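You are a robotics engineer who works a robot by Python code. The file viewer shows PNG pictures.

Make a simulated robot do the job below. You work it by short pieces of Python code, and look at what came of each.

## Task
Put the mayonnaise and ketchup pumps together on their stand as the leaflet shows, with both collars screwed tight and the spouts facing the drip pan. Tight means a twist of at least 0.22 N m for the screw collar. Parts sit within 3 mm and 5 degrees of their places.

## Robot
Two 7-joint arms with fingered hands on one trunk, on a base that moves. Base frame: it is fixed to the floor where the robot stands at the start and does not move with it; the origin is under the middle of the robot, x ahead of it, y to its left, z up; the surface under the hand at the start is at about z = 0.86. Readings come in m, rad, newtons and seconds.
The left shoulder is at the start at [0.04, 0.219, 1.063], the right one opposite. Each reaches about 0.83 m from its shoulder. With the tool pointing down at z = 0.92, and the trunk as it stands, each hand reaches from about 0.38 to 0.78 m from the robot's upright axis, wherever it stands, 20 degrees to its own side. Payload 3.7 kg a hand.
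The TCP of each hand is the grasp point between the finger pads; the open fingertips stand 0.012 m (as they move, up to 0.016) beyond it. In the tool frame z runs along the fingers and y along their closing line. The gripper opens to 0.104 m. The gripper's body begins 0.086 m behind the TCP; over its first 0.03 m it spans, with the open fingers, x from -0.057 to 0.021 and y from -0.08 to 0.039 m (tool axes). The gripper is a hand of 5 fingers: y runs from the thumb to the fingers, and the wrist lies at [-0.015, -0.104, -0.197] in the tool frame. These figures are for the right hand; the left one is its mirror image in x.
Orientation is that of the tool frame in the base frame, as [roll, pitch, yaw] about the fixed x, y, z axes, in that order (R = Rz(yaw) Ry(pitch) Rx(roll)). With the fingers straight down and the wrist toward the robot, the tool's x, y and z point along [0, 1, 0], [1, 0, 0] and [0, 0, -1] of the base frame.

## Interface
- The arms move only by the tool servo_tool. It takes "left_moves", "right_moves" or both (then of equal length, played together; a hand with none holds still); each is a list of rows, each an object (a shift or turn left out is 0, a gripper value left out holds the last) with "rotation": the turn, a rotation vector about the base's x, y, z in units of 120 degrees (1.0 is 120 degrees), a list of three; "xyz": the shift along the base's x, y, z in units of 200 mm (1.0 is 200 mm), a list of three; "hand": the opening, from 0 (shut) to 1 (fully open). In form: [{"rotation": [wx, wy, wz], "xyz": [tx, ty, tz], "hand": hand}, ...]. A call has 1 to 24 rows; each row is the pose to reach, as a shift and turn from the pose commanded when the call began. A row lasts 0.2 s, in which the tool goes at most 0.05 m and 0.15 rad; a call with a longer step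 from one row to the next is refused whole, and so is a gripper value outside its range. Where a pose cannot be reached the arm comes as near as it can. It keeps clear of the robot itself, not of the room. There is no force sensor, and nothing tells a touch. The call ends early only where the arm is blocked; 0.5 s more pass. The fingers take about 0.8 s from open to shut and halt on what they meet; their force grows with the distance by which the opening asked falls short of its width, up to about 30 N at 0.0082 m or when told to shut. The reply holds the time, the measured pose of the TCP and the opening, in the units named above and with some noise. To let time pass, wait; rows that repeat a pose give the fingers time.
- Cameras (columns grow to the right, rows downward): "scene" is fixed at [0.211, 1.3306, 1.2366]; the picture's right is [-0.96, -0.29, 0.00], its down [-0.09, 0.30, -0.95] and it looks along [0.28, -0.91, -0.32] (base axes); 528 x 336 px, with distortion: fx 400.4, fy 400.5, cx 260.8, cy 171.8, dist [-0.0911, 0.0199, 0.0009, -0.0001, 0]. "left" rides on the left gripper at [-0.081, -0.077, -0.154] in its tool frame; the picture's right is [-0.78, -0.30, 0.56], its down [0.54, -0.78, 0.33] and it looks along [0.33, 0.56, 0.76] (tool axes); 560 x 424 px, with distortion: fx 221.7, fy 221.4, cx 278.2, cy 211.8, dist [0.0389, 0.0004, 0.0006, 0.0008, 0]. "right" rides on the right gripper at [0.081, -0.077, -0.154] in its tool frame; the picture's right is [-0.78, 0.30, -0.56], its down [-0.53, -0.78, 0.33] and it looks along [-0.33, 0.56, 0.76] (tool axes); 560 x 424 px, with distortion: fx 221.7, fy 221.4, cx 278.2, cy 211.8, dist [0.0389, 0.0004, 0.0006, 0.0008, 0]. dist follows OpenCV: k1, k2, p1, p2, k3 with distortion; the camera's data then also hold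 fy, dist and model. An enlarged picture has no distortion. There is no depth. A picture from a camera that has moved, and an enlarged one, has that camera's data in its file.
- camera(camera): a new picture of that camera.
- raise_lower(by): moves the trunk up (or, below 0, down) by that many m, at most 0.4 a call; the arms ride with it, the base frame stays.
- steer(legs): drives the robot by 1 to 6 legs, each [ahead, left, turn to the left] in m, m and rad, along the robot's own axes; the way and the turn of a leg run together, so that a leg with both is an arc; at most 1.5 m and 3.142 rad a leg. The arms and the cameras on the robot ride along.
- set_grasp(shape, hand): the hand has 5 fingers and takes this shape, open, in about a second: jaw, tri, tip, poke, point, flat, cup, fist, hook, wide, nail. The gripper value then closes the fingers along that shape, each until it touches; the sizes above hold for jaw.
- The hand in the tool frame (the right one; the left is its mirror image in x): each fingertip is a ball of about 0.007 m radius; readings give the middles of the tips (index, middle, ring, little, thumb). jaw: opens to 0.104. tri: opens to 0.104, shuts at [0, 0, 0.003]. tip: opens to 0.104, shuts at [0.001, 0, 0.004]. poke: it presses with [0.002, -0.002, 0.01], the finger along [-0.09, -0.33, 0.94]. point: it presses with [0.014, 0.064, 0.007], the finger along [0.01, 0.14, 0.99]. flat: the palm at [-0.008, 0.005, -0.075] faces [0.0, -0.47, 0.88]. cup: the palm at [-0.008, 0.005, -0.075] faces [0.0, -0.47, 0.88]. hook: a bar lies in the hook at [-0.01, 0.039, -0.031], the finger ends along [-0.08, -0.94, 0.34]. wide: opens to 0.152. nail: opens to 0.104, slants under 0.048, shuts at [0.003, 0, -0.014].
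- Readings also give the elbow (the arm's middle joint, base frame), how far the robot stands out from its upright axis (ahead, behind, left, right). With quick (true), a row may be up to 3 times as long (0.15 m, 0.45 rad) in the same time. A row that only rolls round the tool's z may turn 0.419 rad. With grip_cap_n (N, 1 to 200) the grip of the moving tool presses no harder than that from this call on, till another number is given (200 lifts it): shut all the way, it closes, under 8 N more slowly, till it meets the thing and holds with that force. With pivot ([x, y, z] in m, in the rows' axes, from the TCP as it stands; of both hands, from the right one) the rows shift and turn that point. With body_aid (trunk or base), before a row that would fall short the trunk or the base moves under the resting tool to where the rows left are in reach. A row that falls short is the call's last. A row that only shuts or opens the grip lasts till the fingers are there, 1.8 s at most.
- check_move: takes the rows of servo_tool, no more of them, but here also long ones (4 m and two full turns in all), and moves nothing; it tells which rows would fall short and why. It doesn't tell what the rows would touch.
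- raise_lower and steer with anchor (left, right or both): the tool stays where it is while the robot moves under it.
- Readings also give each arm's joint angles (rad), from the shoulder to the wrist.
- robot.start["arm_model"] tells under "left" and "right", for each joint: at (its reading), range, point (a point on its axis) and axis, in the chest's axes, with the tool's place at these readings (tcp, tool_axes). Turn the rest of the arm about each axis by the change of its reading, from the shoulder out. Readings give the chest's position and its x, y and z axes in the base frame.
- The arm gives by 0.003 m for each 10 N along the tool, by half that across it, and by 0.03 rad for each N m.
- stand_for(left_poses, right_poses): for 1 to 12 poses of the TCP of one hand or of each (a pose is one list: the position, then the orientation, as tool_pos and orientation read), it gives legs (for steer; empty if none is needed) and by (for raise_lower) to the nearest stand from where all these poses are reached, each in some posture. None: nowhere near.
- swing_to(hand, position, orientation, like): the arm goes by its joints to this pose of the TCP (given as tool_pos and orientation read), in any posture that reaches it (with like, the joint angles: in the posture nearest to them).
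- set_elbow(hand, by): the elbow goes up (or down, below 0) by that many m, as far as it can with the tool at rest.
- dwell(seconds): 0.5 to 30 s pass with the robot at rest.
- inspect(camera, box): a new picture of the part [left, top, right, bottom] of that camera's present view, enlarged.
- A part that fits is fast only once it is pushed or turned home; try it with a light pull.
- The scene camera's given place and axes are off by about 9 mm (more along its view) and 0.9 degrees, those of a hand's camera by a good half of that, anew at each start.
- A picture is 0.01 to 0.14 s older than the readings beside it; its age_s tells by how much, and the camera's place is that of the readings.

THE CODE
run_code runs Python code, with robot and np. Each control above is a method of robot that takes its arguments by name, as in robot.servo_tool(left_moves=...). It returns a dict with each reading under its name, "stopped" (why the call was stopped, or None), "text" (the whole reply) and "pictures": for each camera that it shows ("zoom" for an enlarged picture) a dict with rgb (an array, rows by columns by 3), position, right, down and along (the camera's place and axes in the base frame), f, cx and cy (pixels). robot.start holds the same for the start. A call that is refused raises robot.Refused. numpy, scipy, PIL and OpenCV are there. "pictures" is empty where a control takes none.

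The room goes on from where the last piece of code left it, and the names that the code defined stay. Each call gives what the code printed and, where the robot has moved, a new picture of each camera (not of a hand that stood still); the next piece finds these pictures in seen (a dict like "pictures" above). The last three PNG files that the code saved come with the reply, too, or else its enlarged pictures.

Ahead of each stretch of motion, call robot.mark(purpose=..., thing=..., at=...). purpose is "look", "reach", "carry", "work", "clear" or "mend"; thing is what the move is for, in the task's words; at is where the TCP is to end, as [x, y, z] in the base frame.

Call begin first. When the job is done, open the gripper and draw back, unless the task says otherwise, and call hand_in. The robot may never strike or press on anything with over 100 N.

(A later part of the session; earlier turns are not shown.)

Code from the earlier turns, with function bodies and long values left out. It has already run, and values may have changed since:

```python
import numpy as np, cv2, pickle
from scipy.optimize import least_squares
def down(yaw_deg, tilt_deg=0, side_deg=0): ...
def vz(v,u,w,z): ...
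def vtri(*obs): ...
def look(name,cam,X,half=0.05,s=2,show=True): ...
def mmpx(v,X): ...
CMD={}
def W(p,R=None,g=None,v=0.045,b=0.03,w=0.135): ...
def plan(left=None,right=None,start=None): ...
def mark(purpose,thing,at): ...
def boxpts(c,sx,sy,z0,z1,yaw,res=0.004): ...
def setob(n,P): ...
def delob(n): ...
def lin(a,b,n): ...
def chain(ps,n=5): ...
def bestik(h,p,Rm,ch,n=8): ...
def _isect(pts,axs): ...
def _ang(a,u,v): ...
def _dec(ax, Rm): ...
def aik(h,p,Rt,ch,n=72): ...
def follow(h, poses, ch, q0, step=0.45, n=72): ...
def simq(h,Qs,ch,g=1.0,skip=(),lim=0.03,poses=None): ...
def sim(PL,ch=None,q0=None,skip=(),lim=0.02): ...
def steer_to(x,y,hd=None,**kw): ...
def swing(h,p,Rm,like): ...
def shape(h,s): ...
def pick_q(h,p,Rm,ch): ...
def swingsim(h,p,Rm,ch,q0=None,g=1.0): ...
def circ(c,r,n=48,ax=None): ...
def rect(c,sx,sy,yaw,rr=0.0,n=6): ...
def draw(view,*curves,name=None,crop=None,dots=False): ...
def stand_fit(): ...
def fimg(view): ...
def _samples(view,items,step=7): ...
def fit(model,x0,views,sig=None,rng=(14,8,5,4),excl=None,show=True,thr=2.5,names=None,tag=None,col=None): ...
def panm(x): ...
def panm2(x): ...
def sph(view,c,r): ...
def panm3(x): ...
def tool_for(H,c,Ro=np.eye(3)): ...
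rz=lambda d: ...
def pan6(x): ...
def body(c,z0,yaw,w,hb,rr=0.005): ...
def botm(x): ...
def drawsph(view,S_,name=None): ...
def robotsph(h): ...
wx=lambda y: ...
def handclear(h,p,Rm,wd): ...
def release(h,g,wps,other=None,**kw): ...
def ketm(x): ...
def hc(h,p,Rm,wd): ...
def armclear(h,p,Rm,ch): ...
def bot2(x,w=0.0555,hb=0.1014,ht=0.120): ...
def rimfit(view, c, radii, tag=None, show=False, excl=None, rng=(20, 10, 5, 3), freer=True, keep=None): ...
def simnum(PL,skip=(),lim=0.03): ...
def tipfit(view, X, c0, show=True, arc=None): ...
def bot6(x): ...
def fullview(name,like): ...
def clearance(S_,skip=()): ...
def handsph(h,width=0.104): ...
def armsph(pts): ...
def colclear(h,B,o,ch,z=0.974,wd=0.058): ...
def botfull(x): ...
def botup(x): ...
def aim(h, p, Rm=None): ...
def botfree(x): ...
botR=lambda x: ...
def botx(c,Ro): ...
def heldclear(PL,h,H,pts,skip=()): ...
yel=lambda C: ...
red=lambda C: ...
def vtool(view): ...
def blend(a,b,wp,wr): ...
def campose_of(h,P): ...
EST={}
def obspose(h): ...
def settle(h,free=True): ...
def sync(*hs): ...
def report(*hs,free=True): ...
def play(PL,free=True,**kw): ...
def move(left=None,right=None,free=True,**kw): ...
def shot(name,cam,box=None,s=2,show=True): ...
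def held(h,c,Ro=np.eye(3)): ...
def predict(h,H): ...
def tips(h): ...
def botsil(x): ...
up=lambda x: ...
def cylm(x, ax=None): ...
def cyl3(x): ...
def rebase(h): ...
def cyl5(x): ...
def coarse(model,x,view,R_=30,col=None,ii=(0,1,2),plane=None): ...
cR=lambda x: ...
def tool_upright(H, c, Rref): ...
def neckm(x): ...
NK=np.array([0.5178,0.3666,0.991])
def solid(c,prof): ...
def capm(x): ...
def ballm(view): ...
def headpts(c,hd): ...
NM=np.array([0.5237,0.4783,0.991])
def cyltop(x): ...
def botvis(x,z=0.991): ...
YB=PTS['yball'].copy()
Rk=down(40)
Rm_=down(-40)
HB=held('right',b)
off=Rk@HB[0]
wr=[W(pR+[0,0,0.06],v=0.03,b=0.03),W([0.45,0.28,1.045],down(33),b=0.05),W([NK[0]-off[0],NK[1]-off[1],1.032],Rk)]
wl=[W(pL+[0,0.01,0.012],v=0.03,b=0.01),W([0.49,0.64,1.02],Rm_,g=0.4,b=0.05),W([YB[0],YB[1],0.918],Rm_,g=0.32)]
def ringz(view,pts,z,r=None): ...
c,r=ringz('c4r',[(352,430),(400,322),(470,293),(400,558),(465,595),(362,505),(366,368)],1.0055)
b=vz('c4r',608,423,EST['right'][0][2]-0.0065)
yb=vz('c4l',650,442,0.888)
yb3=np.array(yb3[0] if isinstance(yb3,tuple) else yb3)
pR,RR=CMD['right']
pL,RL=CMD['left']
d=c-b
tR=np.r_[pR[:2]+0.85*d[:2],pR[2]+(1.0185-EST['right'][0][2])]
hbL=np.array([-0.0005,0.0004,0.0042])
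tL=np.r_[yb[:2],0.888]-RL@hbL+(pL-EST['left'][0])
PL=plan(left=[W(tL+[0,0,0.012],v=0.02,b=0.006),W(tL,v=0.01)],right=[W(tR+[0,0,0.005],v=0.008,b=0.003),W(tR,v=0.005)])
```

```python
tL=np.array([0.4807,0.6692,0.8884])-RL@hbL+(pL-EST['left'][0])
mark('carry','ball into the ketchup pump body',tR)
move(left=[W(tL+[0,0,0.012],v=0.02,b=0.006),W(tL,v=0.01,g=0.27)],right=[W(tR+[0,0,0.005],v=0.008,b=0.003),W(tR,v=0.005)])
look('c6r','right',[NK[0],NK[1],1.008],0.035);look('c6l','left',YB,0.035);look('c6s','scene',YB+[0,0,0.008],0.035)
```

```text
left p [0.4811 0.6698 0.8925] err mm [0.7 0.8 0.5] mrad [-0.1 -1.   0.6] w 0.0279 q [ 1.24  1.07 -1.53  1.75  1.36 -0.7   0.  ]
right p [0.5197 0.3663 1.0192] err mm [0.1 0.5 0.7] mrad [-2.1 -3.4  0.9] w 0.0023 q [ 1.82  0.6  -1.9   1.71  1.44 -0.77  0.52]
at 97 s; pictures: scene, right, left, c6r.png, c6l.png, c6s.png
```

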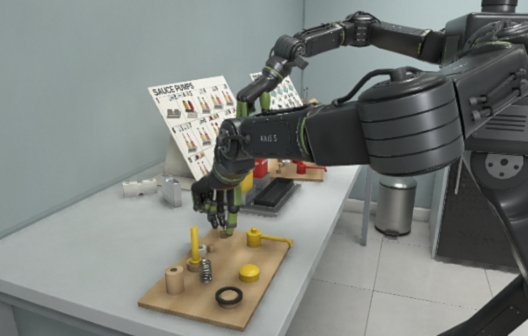

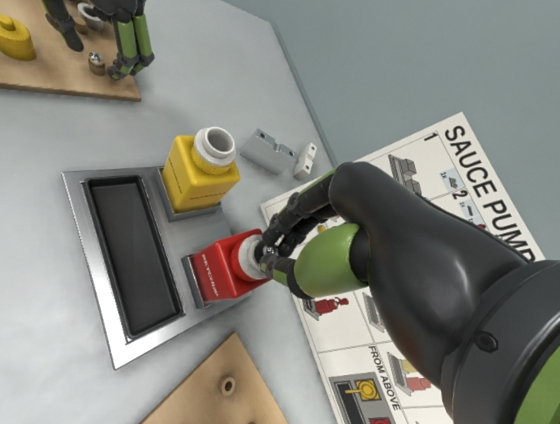

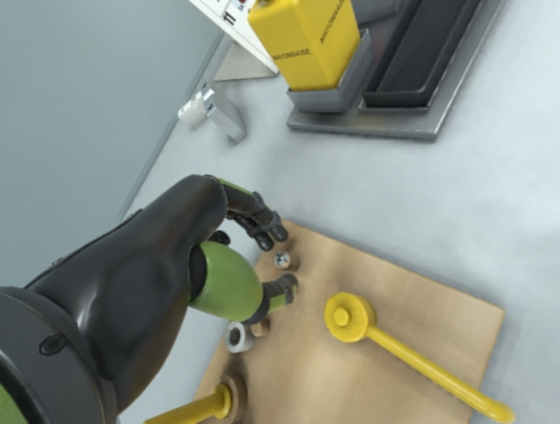

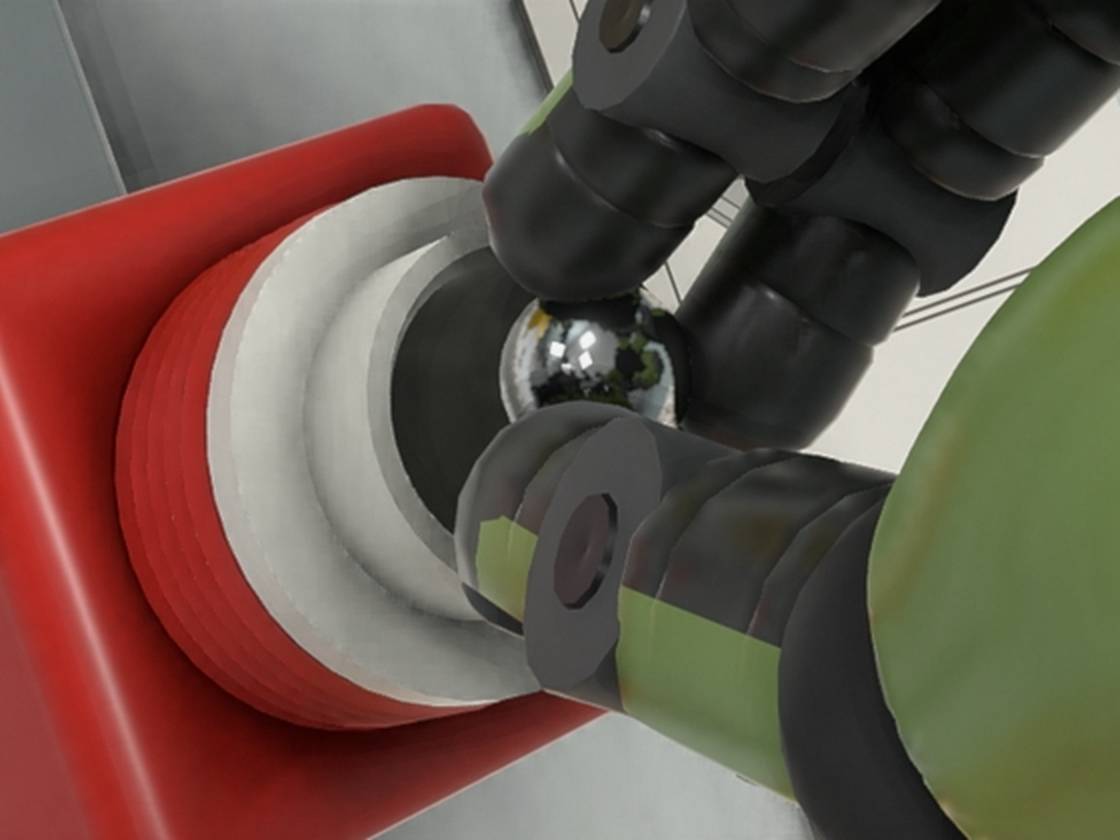

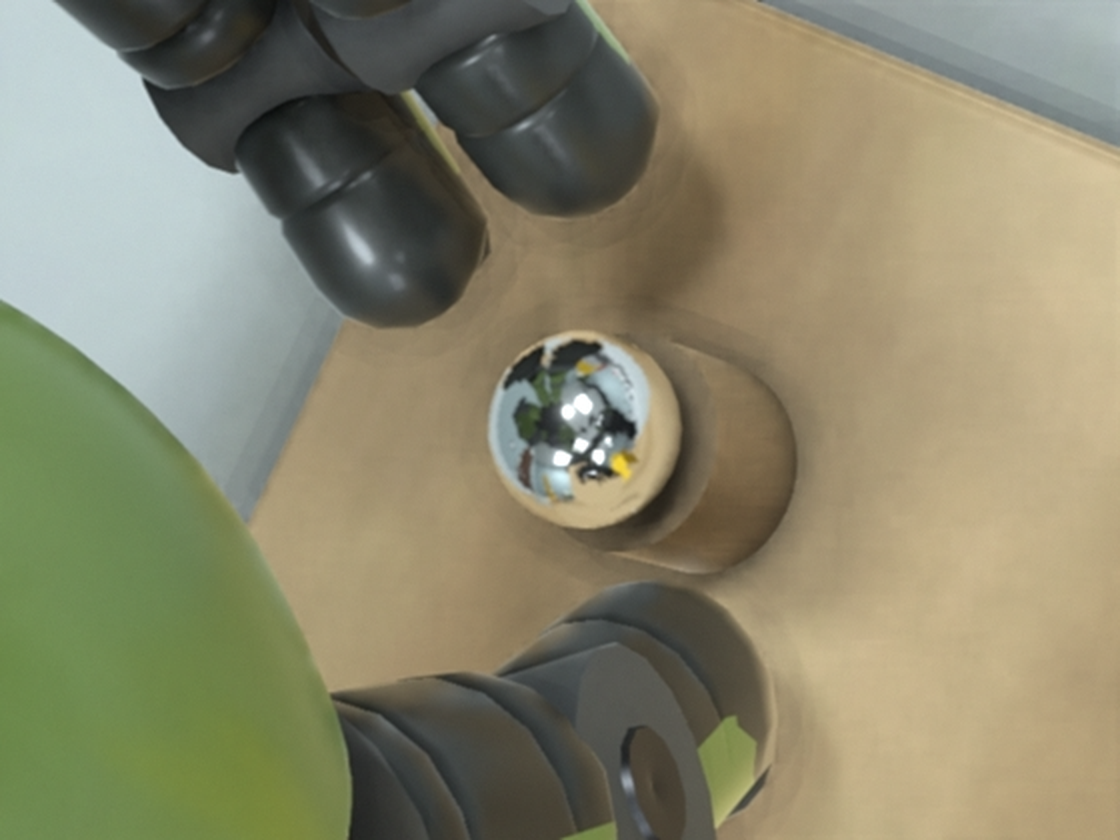

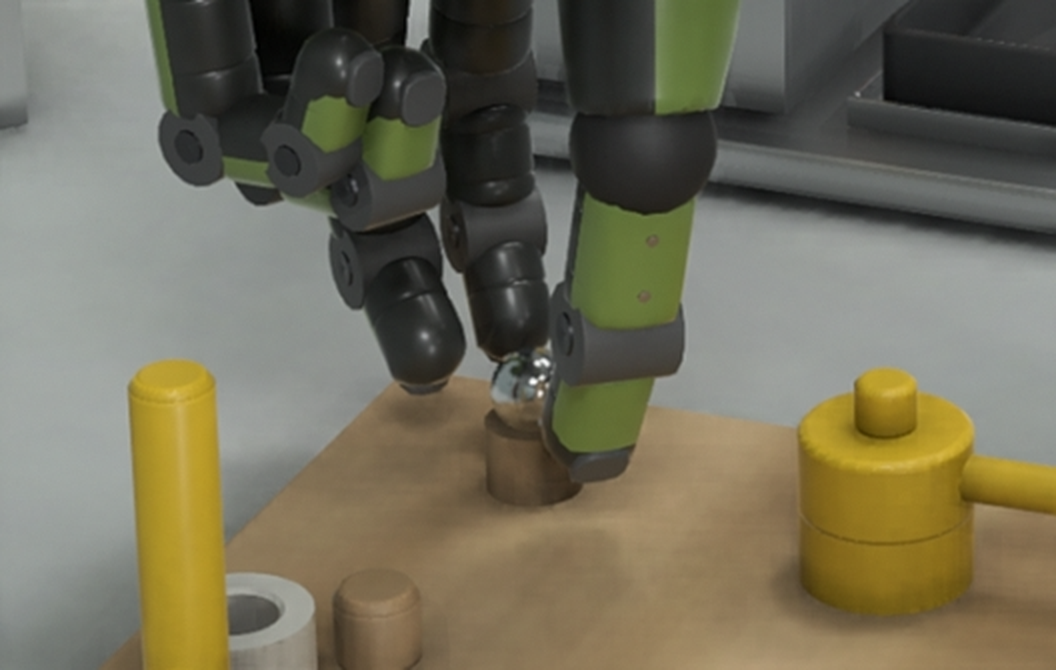

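```python
c,r=ringz('c6r',[(391,390),(410,315),(450,265),(485,248),(405,465),(445,527)],1.0055)
c2,r2=ringz('c6r',[(440,177),(330,212),(255,300),(230,410),(255,540),(330,645),(450,700),(520,692)],0.995)
b=vz('c6r',594,377,EST['right'][0][2]-0.0065);print('ball',b,held('right',b)[0])
yb=vtri(('c6s',532,388),('c6l',585,429));print(yb,held('left',yb[0])[0],held('left',vz('c6l',585,429,0.888))[0]);tips('left')
```

```text
ring [0.5183 0.3671] r 0.0121 res mm [ 0.04 -0.07  0.03  0.    0.02 -0.02]
ring [0.5183 0.3671] r 0.0198 res mm [ 0.08 -0.07  0.   -0.04 -0.02  0.08  0.12 -0.15]
ball [0.5189 0.3676 1.0127] [0.0015 0.0002 0.0065]
(array([0.4811, 0.6699, 0.887 ]), [0.0008472382601608206, 0.0008472382601608028]) [ 0.0001 -0.0001  0.0055] [-0.0012 -0.0013  0.0045]
left tips tool [[-0.0084, 0.0212, 0.0045], [0.0099, 0.0213, 0.0042], [0.0004, -0.0203, 0.0038]]
at 97 s; pictures: none, as the robot has not moved
```

```python
mark('work','balls: drop one into the ketchup pump body, grip the other',CMD['right'][0])
play({'left':[(CMD['left'][0],CMD['left'][1],0.0)],'right':[(CMD['right'][0],CMD['right'][1],0.26)]},grip_cap_n=6)
look('c7r','right',[NK[0],NK[1],1.008],0.035);look('c7l','left',YB,0.035);look('c7s','scene',YB+[0,0,0.008],0.035);tips('left')
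```

```text
left p [0.4811 0.6699 0.8927] err mm [0.5 0.9 0.7] mrad [ 0.  -0.8  0.8] w 0.0066 q [ 1.24  1.07 -1.53  1.75  1.36 -0.71  0.  ]
right p [0.5196 0.3664 1.0193] err mm [-0.   0.6  0.7] mrad [-2.5 -2.1  0.8] w 0.0256 q [ 1.82  0.6  -1.9   1.71  1.44 -0.77  0.52]
left tips tool [[-0.0089, 0.0093, 0.0042], [0.0086, 0.0076, 0.0041], [-0.0006, -0.0116, 0.0034]]
at 98 s; pictures: scene, right, left, c7r.png, c7l.png, c7s.png
```

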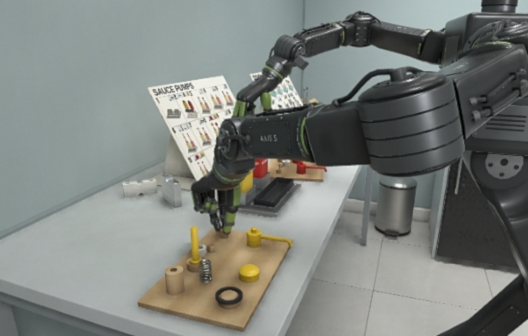

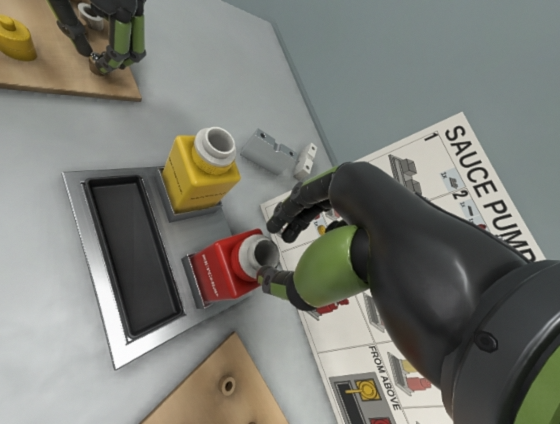

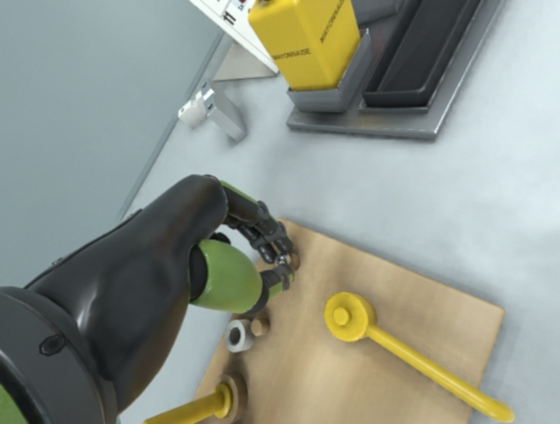

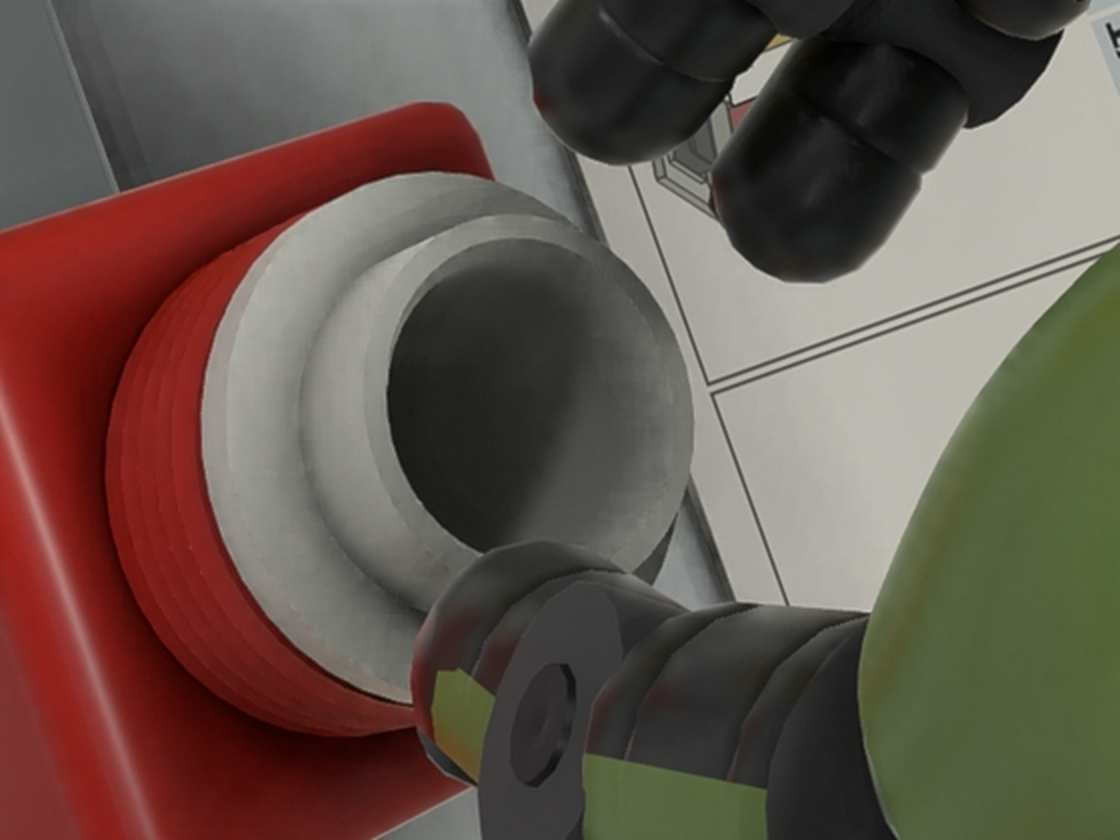

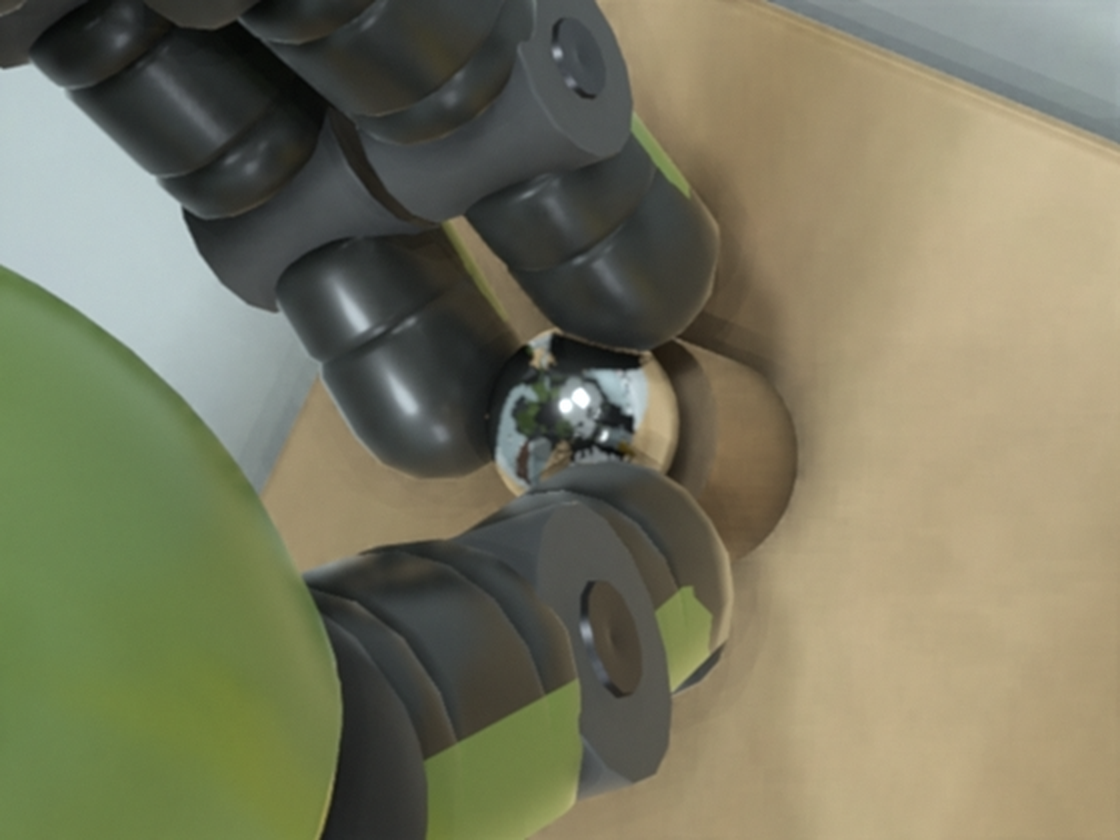

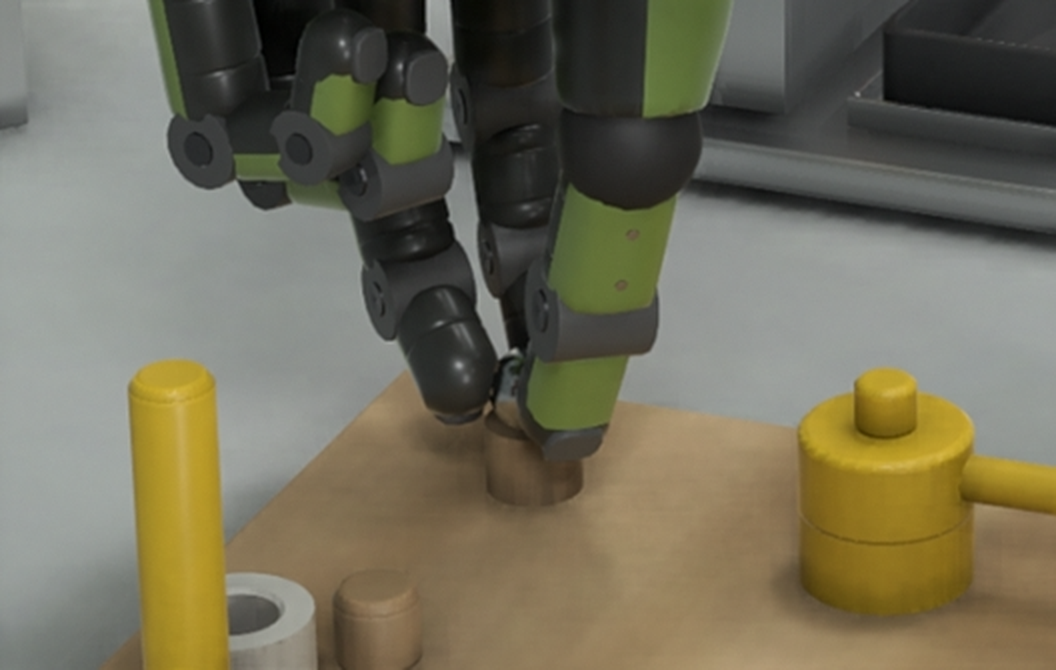

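```python
HBL=held('left',vz('c7l',583,426,EST['left'][0][2]-0.005));print(HBL[0])
pR,RR=CMD['right'];pL,RL=CMD['left']
RS=np.array([0.3835,0.1445,0.903])
off=Rm_@HBL[0]
wl=[W(pL+[0,0,0.03],v=0.02,b=0.02),W([0.495,0.60,1.04],Rm_,b=0.06),W([NM[0]-off[0],NM[1]-off[1],1.032],Rm_)]
wr=[W(pR+[0,0,0.025],v=0.03,b=0.015),W([0.44,0.25,1.03],down(35),g=0.4,b=0.06),W([RS[0],RS[1],0.935],down(30),g=0.4)]
PL=plan(left=wl,right=wr);sim(PL)
mark('carry','ball to the mayonnaise pump body',[NM[0],NM[1],1.018])
play(PL)
look('c8r','right',RS+[0,0,-0.005],0.04);look('c8l','left',[NM[0],NM[1],1.012],0.04);look('c8s','scene',[NM[0],NM[1],1.015],0.04)
```

```text
[-0.0008 -0.0008  0.005 ]
left 9 rows margin 0.68 q [ 1.6   0.58 -1.57  1.66  1.34 -0.99  0.45] {('hand', 'mcyl'): (0.015, 8)}
right 9 rows margin 0.32 q [ 1.36  1.45 -1.65  2.19  1.15 -0.73  0.36] {('hand', 'kcyl'): (0.015, 0)}
  arm-arm 0.233 at 0
left p [0.5242 0.4779 1.0322] err mm [-1.5 -1.3  0.6] mrad [ 0.2 -1.6 -0.9] w 0.006 q [ 1.55  0.58 -1.48  1.66  1.3  -1.05  0.44]
right p [0.3834 0.1441 0.9348] err mm [-0.2 -1.1 -0.6] mrad [-1.3 -5.   0. ] w 0.0392 q [ 1.76  1.44 -2.07  2.2   1.15 -0.69  0.4 ]
at 101 s; pictures: scene, right, left, c8r.png, c8l.png, c8s.png
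```

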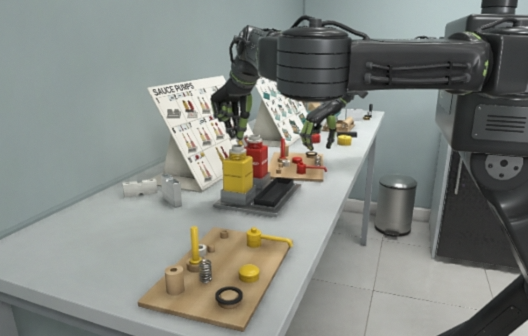

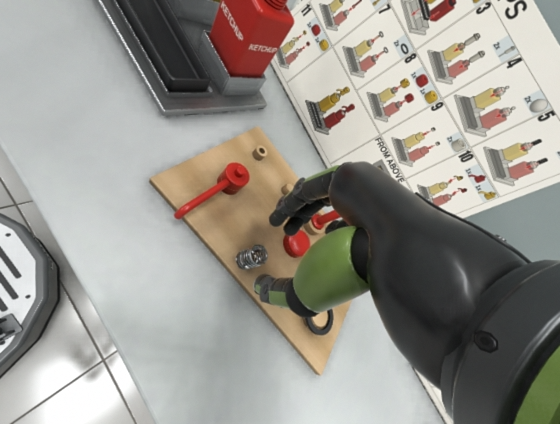

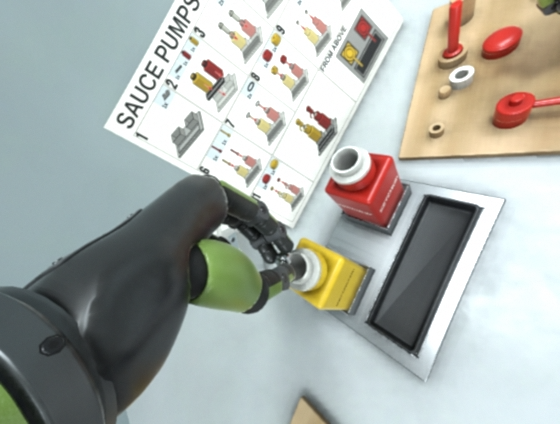

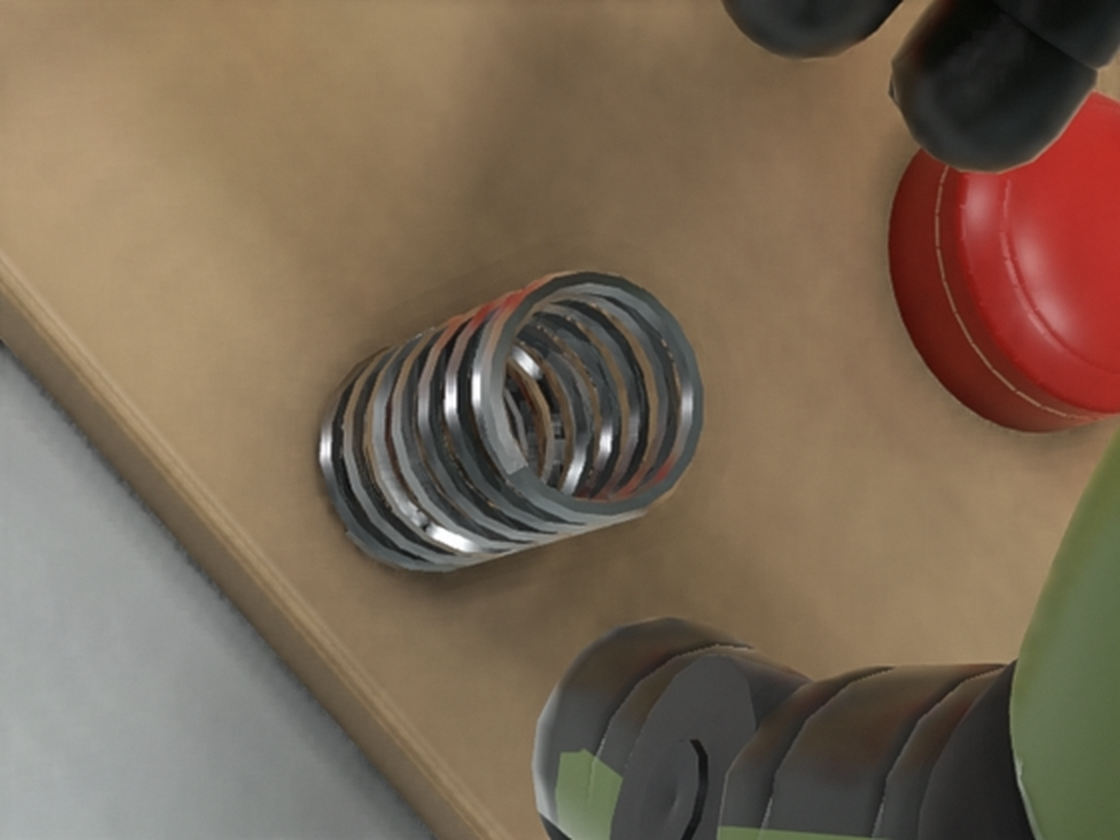

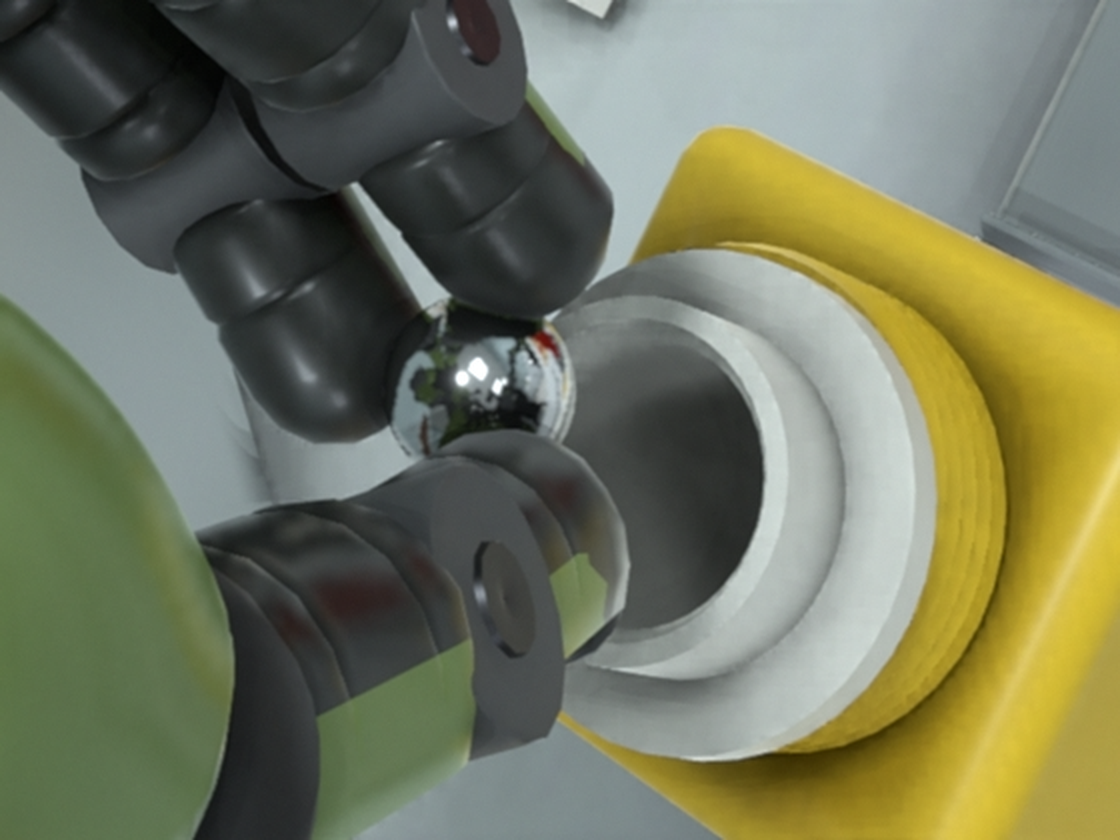

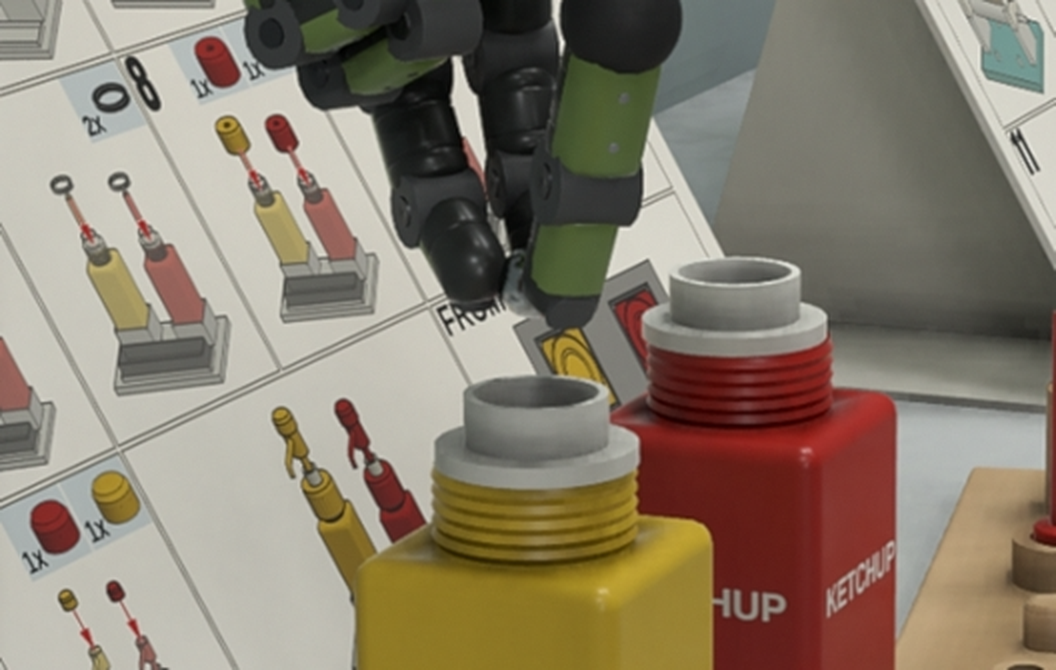

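```python
c,r=ringz('c8l',[(620,318),(690,335),(742,395),(763,475),(748,550),(705,605),(650,629)],1.0055)
c2,r2=ringz('c8l',[(690,250),(770,272),(850,335),(900,420),(915,500),(897,600),(840,690),(760,745),(680,755),(610,738)],0.995)
b=vz('c8l',481,390,EST['left'][0][2]-0.005);print('ball',b,held('left',b)[0])
look('c8s2','scene',RS+[0,0,-0.012],0.04)
def sprm(x):
    return [('hull',np.vstack([circ([x[0],x[1],0.871],x[3]),circ([x[0],x[1],x[2]],x[3])]))]
xs=fit(sprm,[0.3835,0.1445,0.903,0.0103],['c8r','c8s2'],sig=[.003,.003,.003,.001],rng=(12,8,5,4),tag='spr')
```

```text
ring [0.5221 0.4805] r 0.0121 res mm [ 0.2  -0.09 -0.31  0.05  0.29  0.14 -0.28]
ring [0.522  0.4809] r 0.0197 res mm [ 0.63 -0.27 -0.59 -0.15  0.22  0.27  0.16  0.13 -0.19 -0.22]
ball [0.5227 0.4776 1.0272] [-0.0012 -0.0009  0.005 ]
spr [0.3859 0.1441 0.8997 0.0101] sd [0.0001 0.0001 0.0002 0.0001] n [106, 50] inl 0.48
at 101 s; pictures: c8s2.png, spr.png
```

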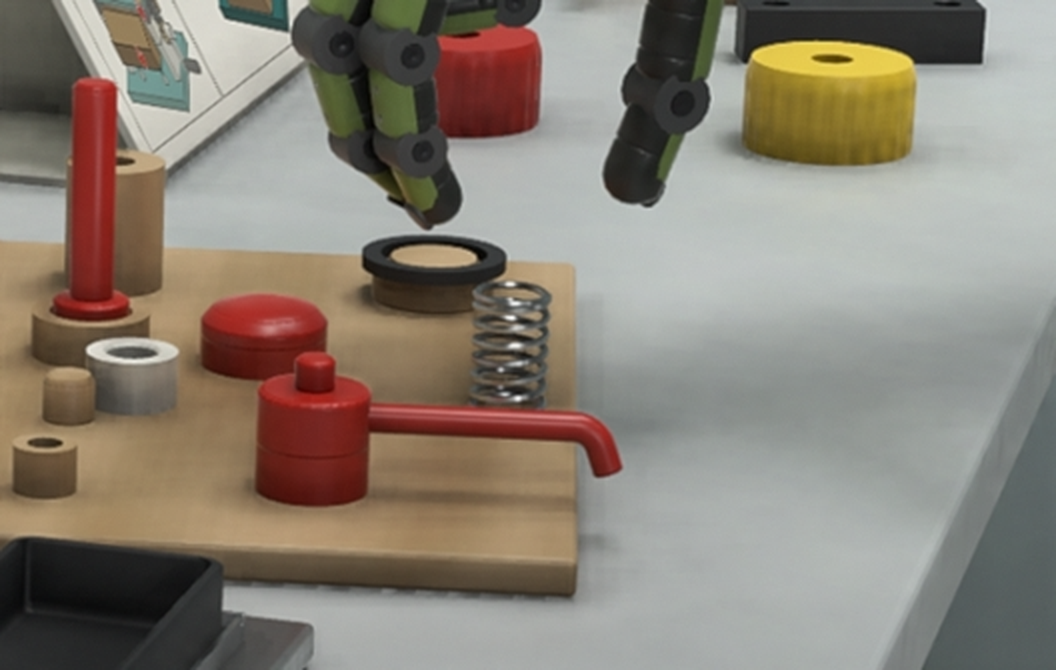

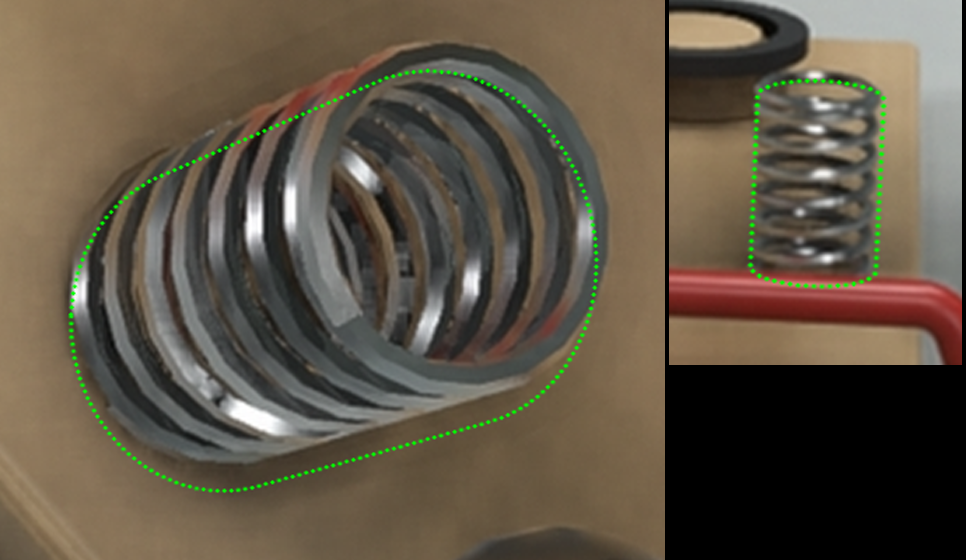

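```python
for z in (0.901,0.903,0.905):
    ct,rt=ringz('c8r',[(585,271),(660,298),(703,390),(690,465),(650,506),(530,287),(480,360),(473,400)],z)
cb,rb=ringz('c8r',[(319,450),(345,380),(340,520),(420,572),(375,557),(385,348)],0.871)
print(vtri(('c8r',588,392),('c8s2',511,291)))
```

```text
ring [0.3866 0.1454] r 0.0102 res mm [-0.25  0.33  0.16  0.01 -0.33 -0.31 -0.03  0.42]
ring [0.3855 0.1457] r 0.0101 res mm [-0.25  0.32  0.16  0.01 -0.33 -0.31 -0.03  0.41]
ring [0.3843 0.146 ] r 0.0100 res mm [-0.24  0.32  0.16  0.01 -0.33 -0.3  -0.03  0.41]
ring [0.3868 0.1454] r 0.0100 res mm [ 0.09 -0.09 -0.06 -0.01  0.03  0.04]
(array([0.3861, 0.1459, 0.9019]), [0.00017150718322105182, 0.00017150718322118093])
at 101 s; pictures: none, as the robot has not moved
```

```python
pR,RR=CMD['right'];pL,RL=CMD['left']
RS=np.array([0.3864,0.1456,0.902])
d=c-b
tL=np.r_[pL[:2]+0.85*d[:2],pL[2]+(1.0185-EST['left'][0][2])]
tR=np.r_[RS[:2],0.8995]+(pR-EST['right'][0])
PL=plan(left=[W(tL+[0,0,0.005],v=0.008,b=0.003),W(tL,v=0.005)],right=[W(tR+[0,0,0.016],v=0.02,b=0.008),W(tR,v=0.012,g=0.34)]);sim(PL)
mark('carry','ball into the mayonnaise pump body',tL)
play(PL)
look('c9r','right',RS+[0,0,-0.008],0.035);look('c9l','left',[NM[0],NM[1],1.008],0.035);look('c9s','scene',[NM[0],NM[1],1.01],0.03)
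```

```text
left 3 rows margin 0.85 q [ 1.5   0.59 -1.45  1.66  1.27 -1.05  0.42] {('hand', 'mneck'): (0.015, 2), ('hand', 'mcyl'): (0.001, 2)}
right 3 rows margin 0.33 q [ 1.47  1.4  -1.88  2.15  1.04 -0.64  0.45] {('hand', 'rspr'): (0.005, 2)}
  arm-arm 0.292 at 0
left p [0.5236 0.4803 1.0178] err mm [-1.4 -1.1 -1.1] mrad [ 2.8 -1.1  1.1] w 0.0048 q [ 1.52  0.59 -1.49  1.66  1.28 -1.03  0.44]
right p [0.3859 0.1455 0.8996] err mm [-1.5 -1.  -0.2] mrad [-0.1 -1.6  0. ] w 0.034 q [ 1.66  1.4  -2.09  2.15  1.03 -0.6   0.48]
at 102 s; pictures: scene, right, left, c9r.png, c9l.png, c9s.png
```

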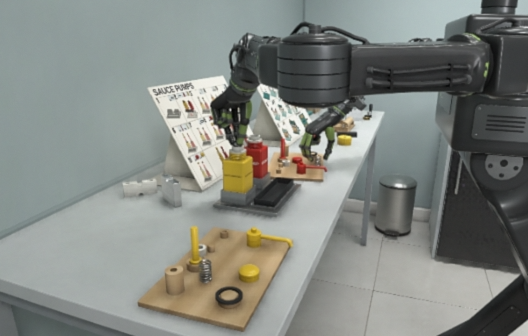

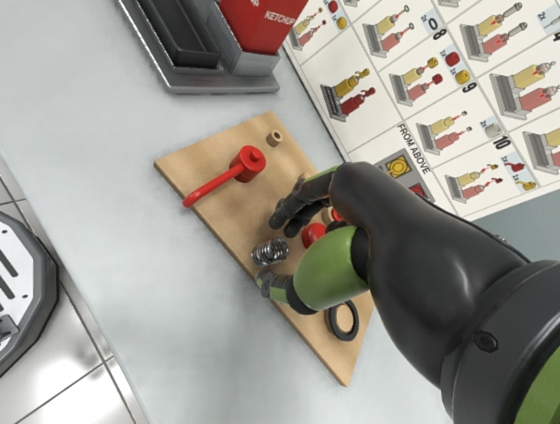

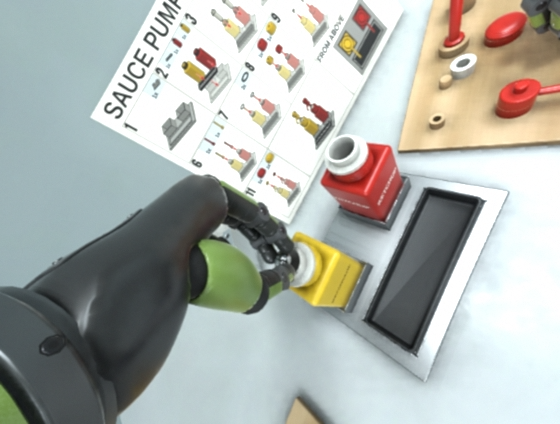

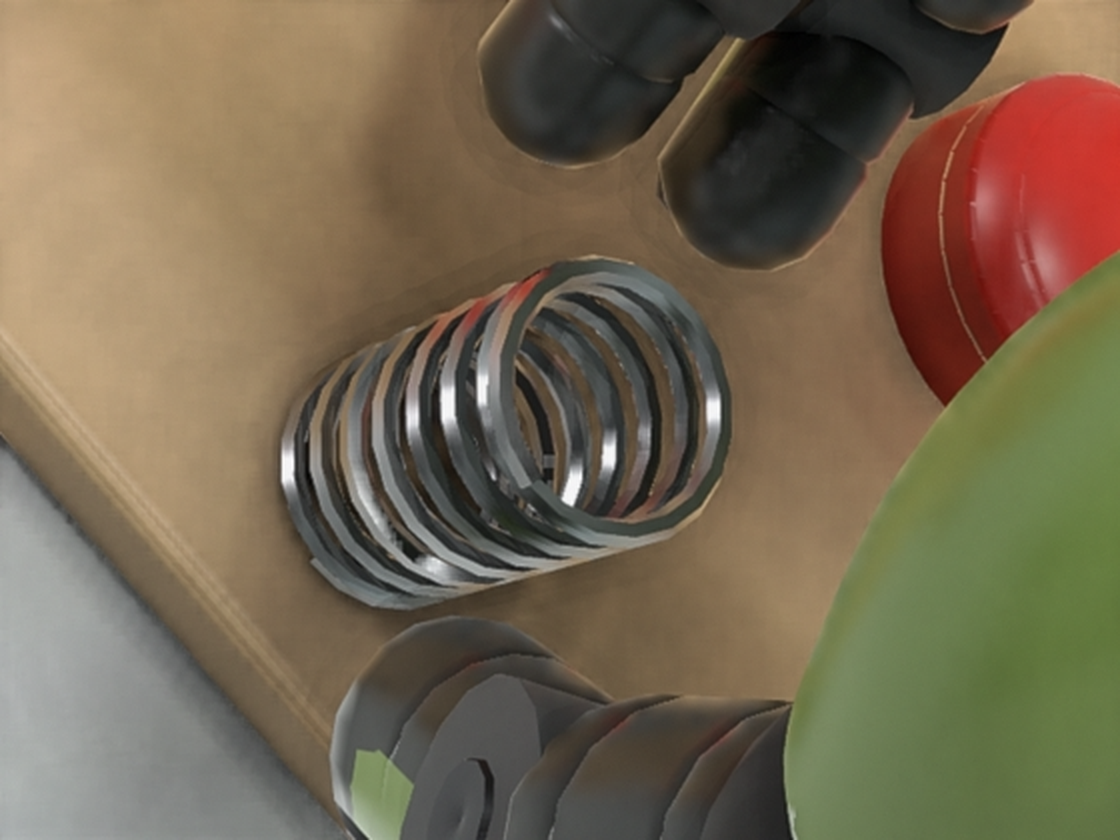

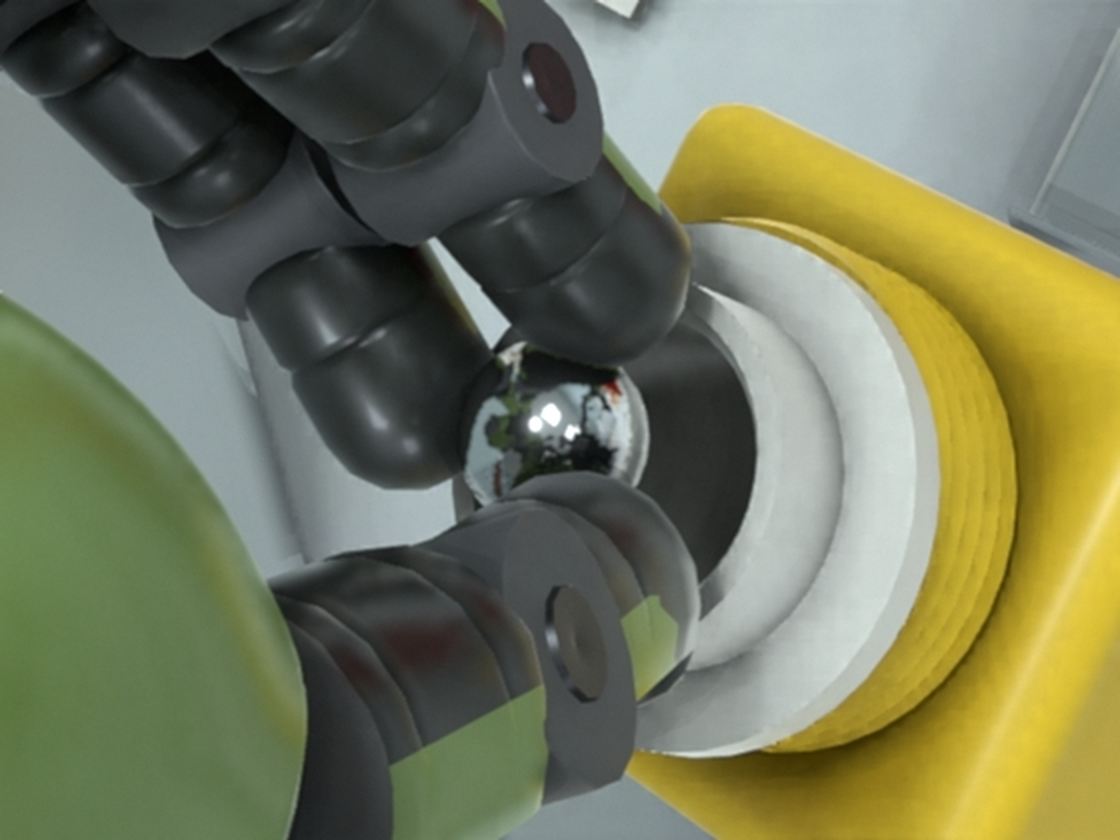

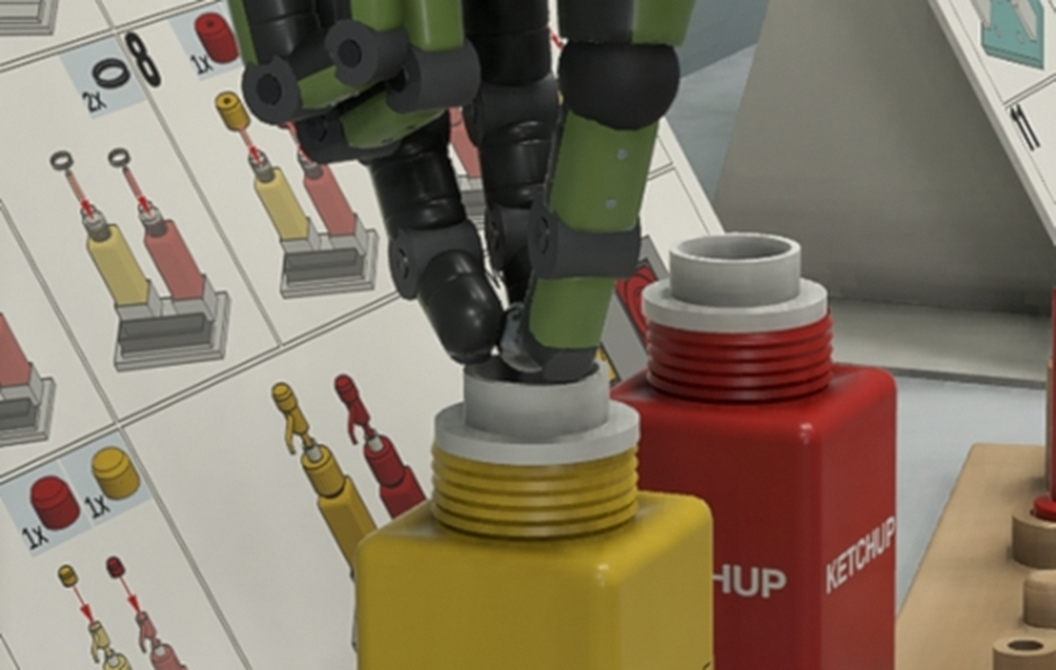

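```python
c2,r2=ringz('c9l',[(700,224),(780,250),(855,325),(900,410),(915,490),(897,590),(835,685),(760,740),(680,753)],0.995)
b=vz('c9l',555,433,EST['left'][0][2]-0.005);print('ball',b)
ct,rt=ringz('c9r',[(600,256),(680,285),(720,335),(733,410),(722,480),(680,528),(545,268),(490,335),(478,390)],0.902)
cb,rb=ringz('c9r',[(280,460),(292,410),(335,365),(312,565),(350,598),(400,610)],0.871)
print(held('right',ct)[0],held('right',cb)[0]);tips('right')
```

```text
ring [0.522  0.4809] r 0.0200 res mm [ 0.57 -0.11 -0.8  -0.27  0.32  0.48  0.18  0.08 -0.48]
ball [0.522  0.4797 1.0128]
ring [0.3873 0.1459] r 0.0104 res mm [-0.44  0.24  0.53 -0.08 -0.07 -0.34 -0.38  0.01  0.51]
ring [0.3875 0.1455] r 0.0100 res mm [-0.06  0.06 -0.02 -0.01  0.05 -0.03]
[-0.0004  0.0014 -0.0024] [-0.0008  0.0014  0.0286]
right tips tool [[0.0086, 0.0229, 0.0041], [-0.0082, 0.0235, 0.0029], [0.0, -0.0202, 0.0024]]
at 102 s; pictures: none, as the robot has not moved
```

```python
pR,RR=CMD['right'];pL,RL=CMD['left']
p2=pR+RR@np.array([-0.0006,-0.0011,0])
mark('work','drop ball into the mayonnaise pump body, grip the spring',pL)
play({'left':[(pL+[0,0.0006,0.0004],RL,0.0),(pL+[0,0.0006,0.0004],RL,0.26)],'right':[(p2,RR,0.26),(p2,RR,0.0)]},grip_cap_n=6)
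look('c10r','right',RS+[0,0,-0.008],0.035);look('c10l','left',[NM[0],NM[1],1.008],0.035);look('c10s','scene',RS+[0,0,-0.01],0.03);tips('right')
```

```text
left p [0.5238 0.4813 1.0182] err mm [-0.7 -0.1 -1.1] mrad [ 1.4 -0.5  2.2] w 0.0273 q [ 1.52  0.59 -1.49  1.66  1.28 -1.03  0.44]
right p [0.3853 0.1443 0.8994] err mm [-1.1 -1.2 -0.6] mrad [ 0.1 -1.9 -0.1] w 0.0123 q [ 1.66  1.4  -2.09  2.15  1.03 -0.59  0.47]
right tips tool [[0.0094, 0.0131, 0.0052], [-0.0086, 0.0134, 0.0023], [-0.0004, -0.0153, 0.0031]]
at 104 s; pictures: scene, right, left, c10r.png, c10l.png, c10s.png
```

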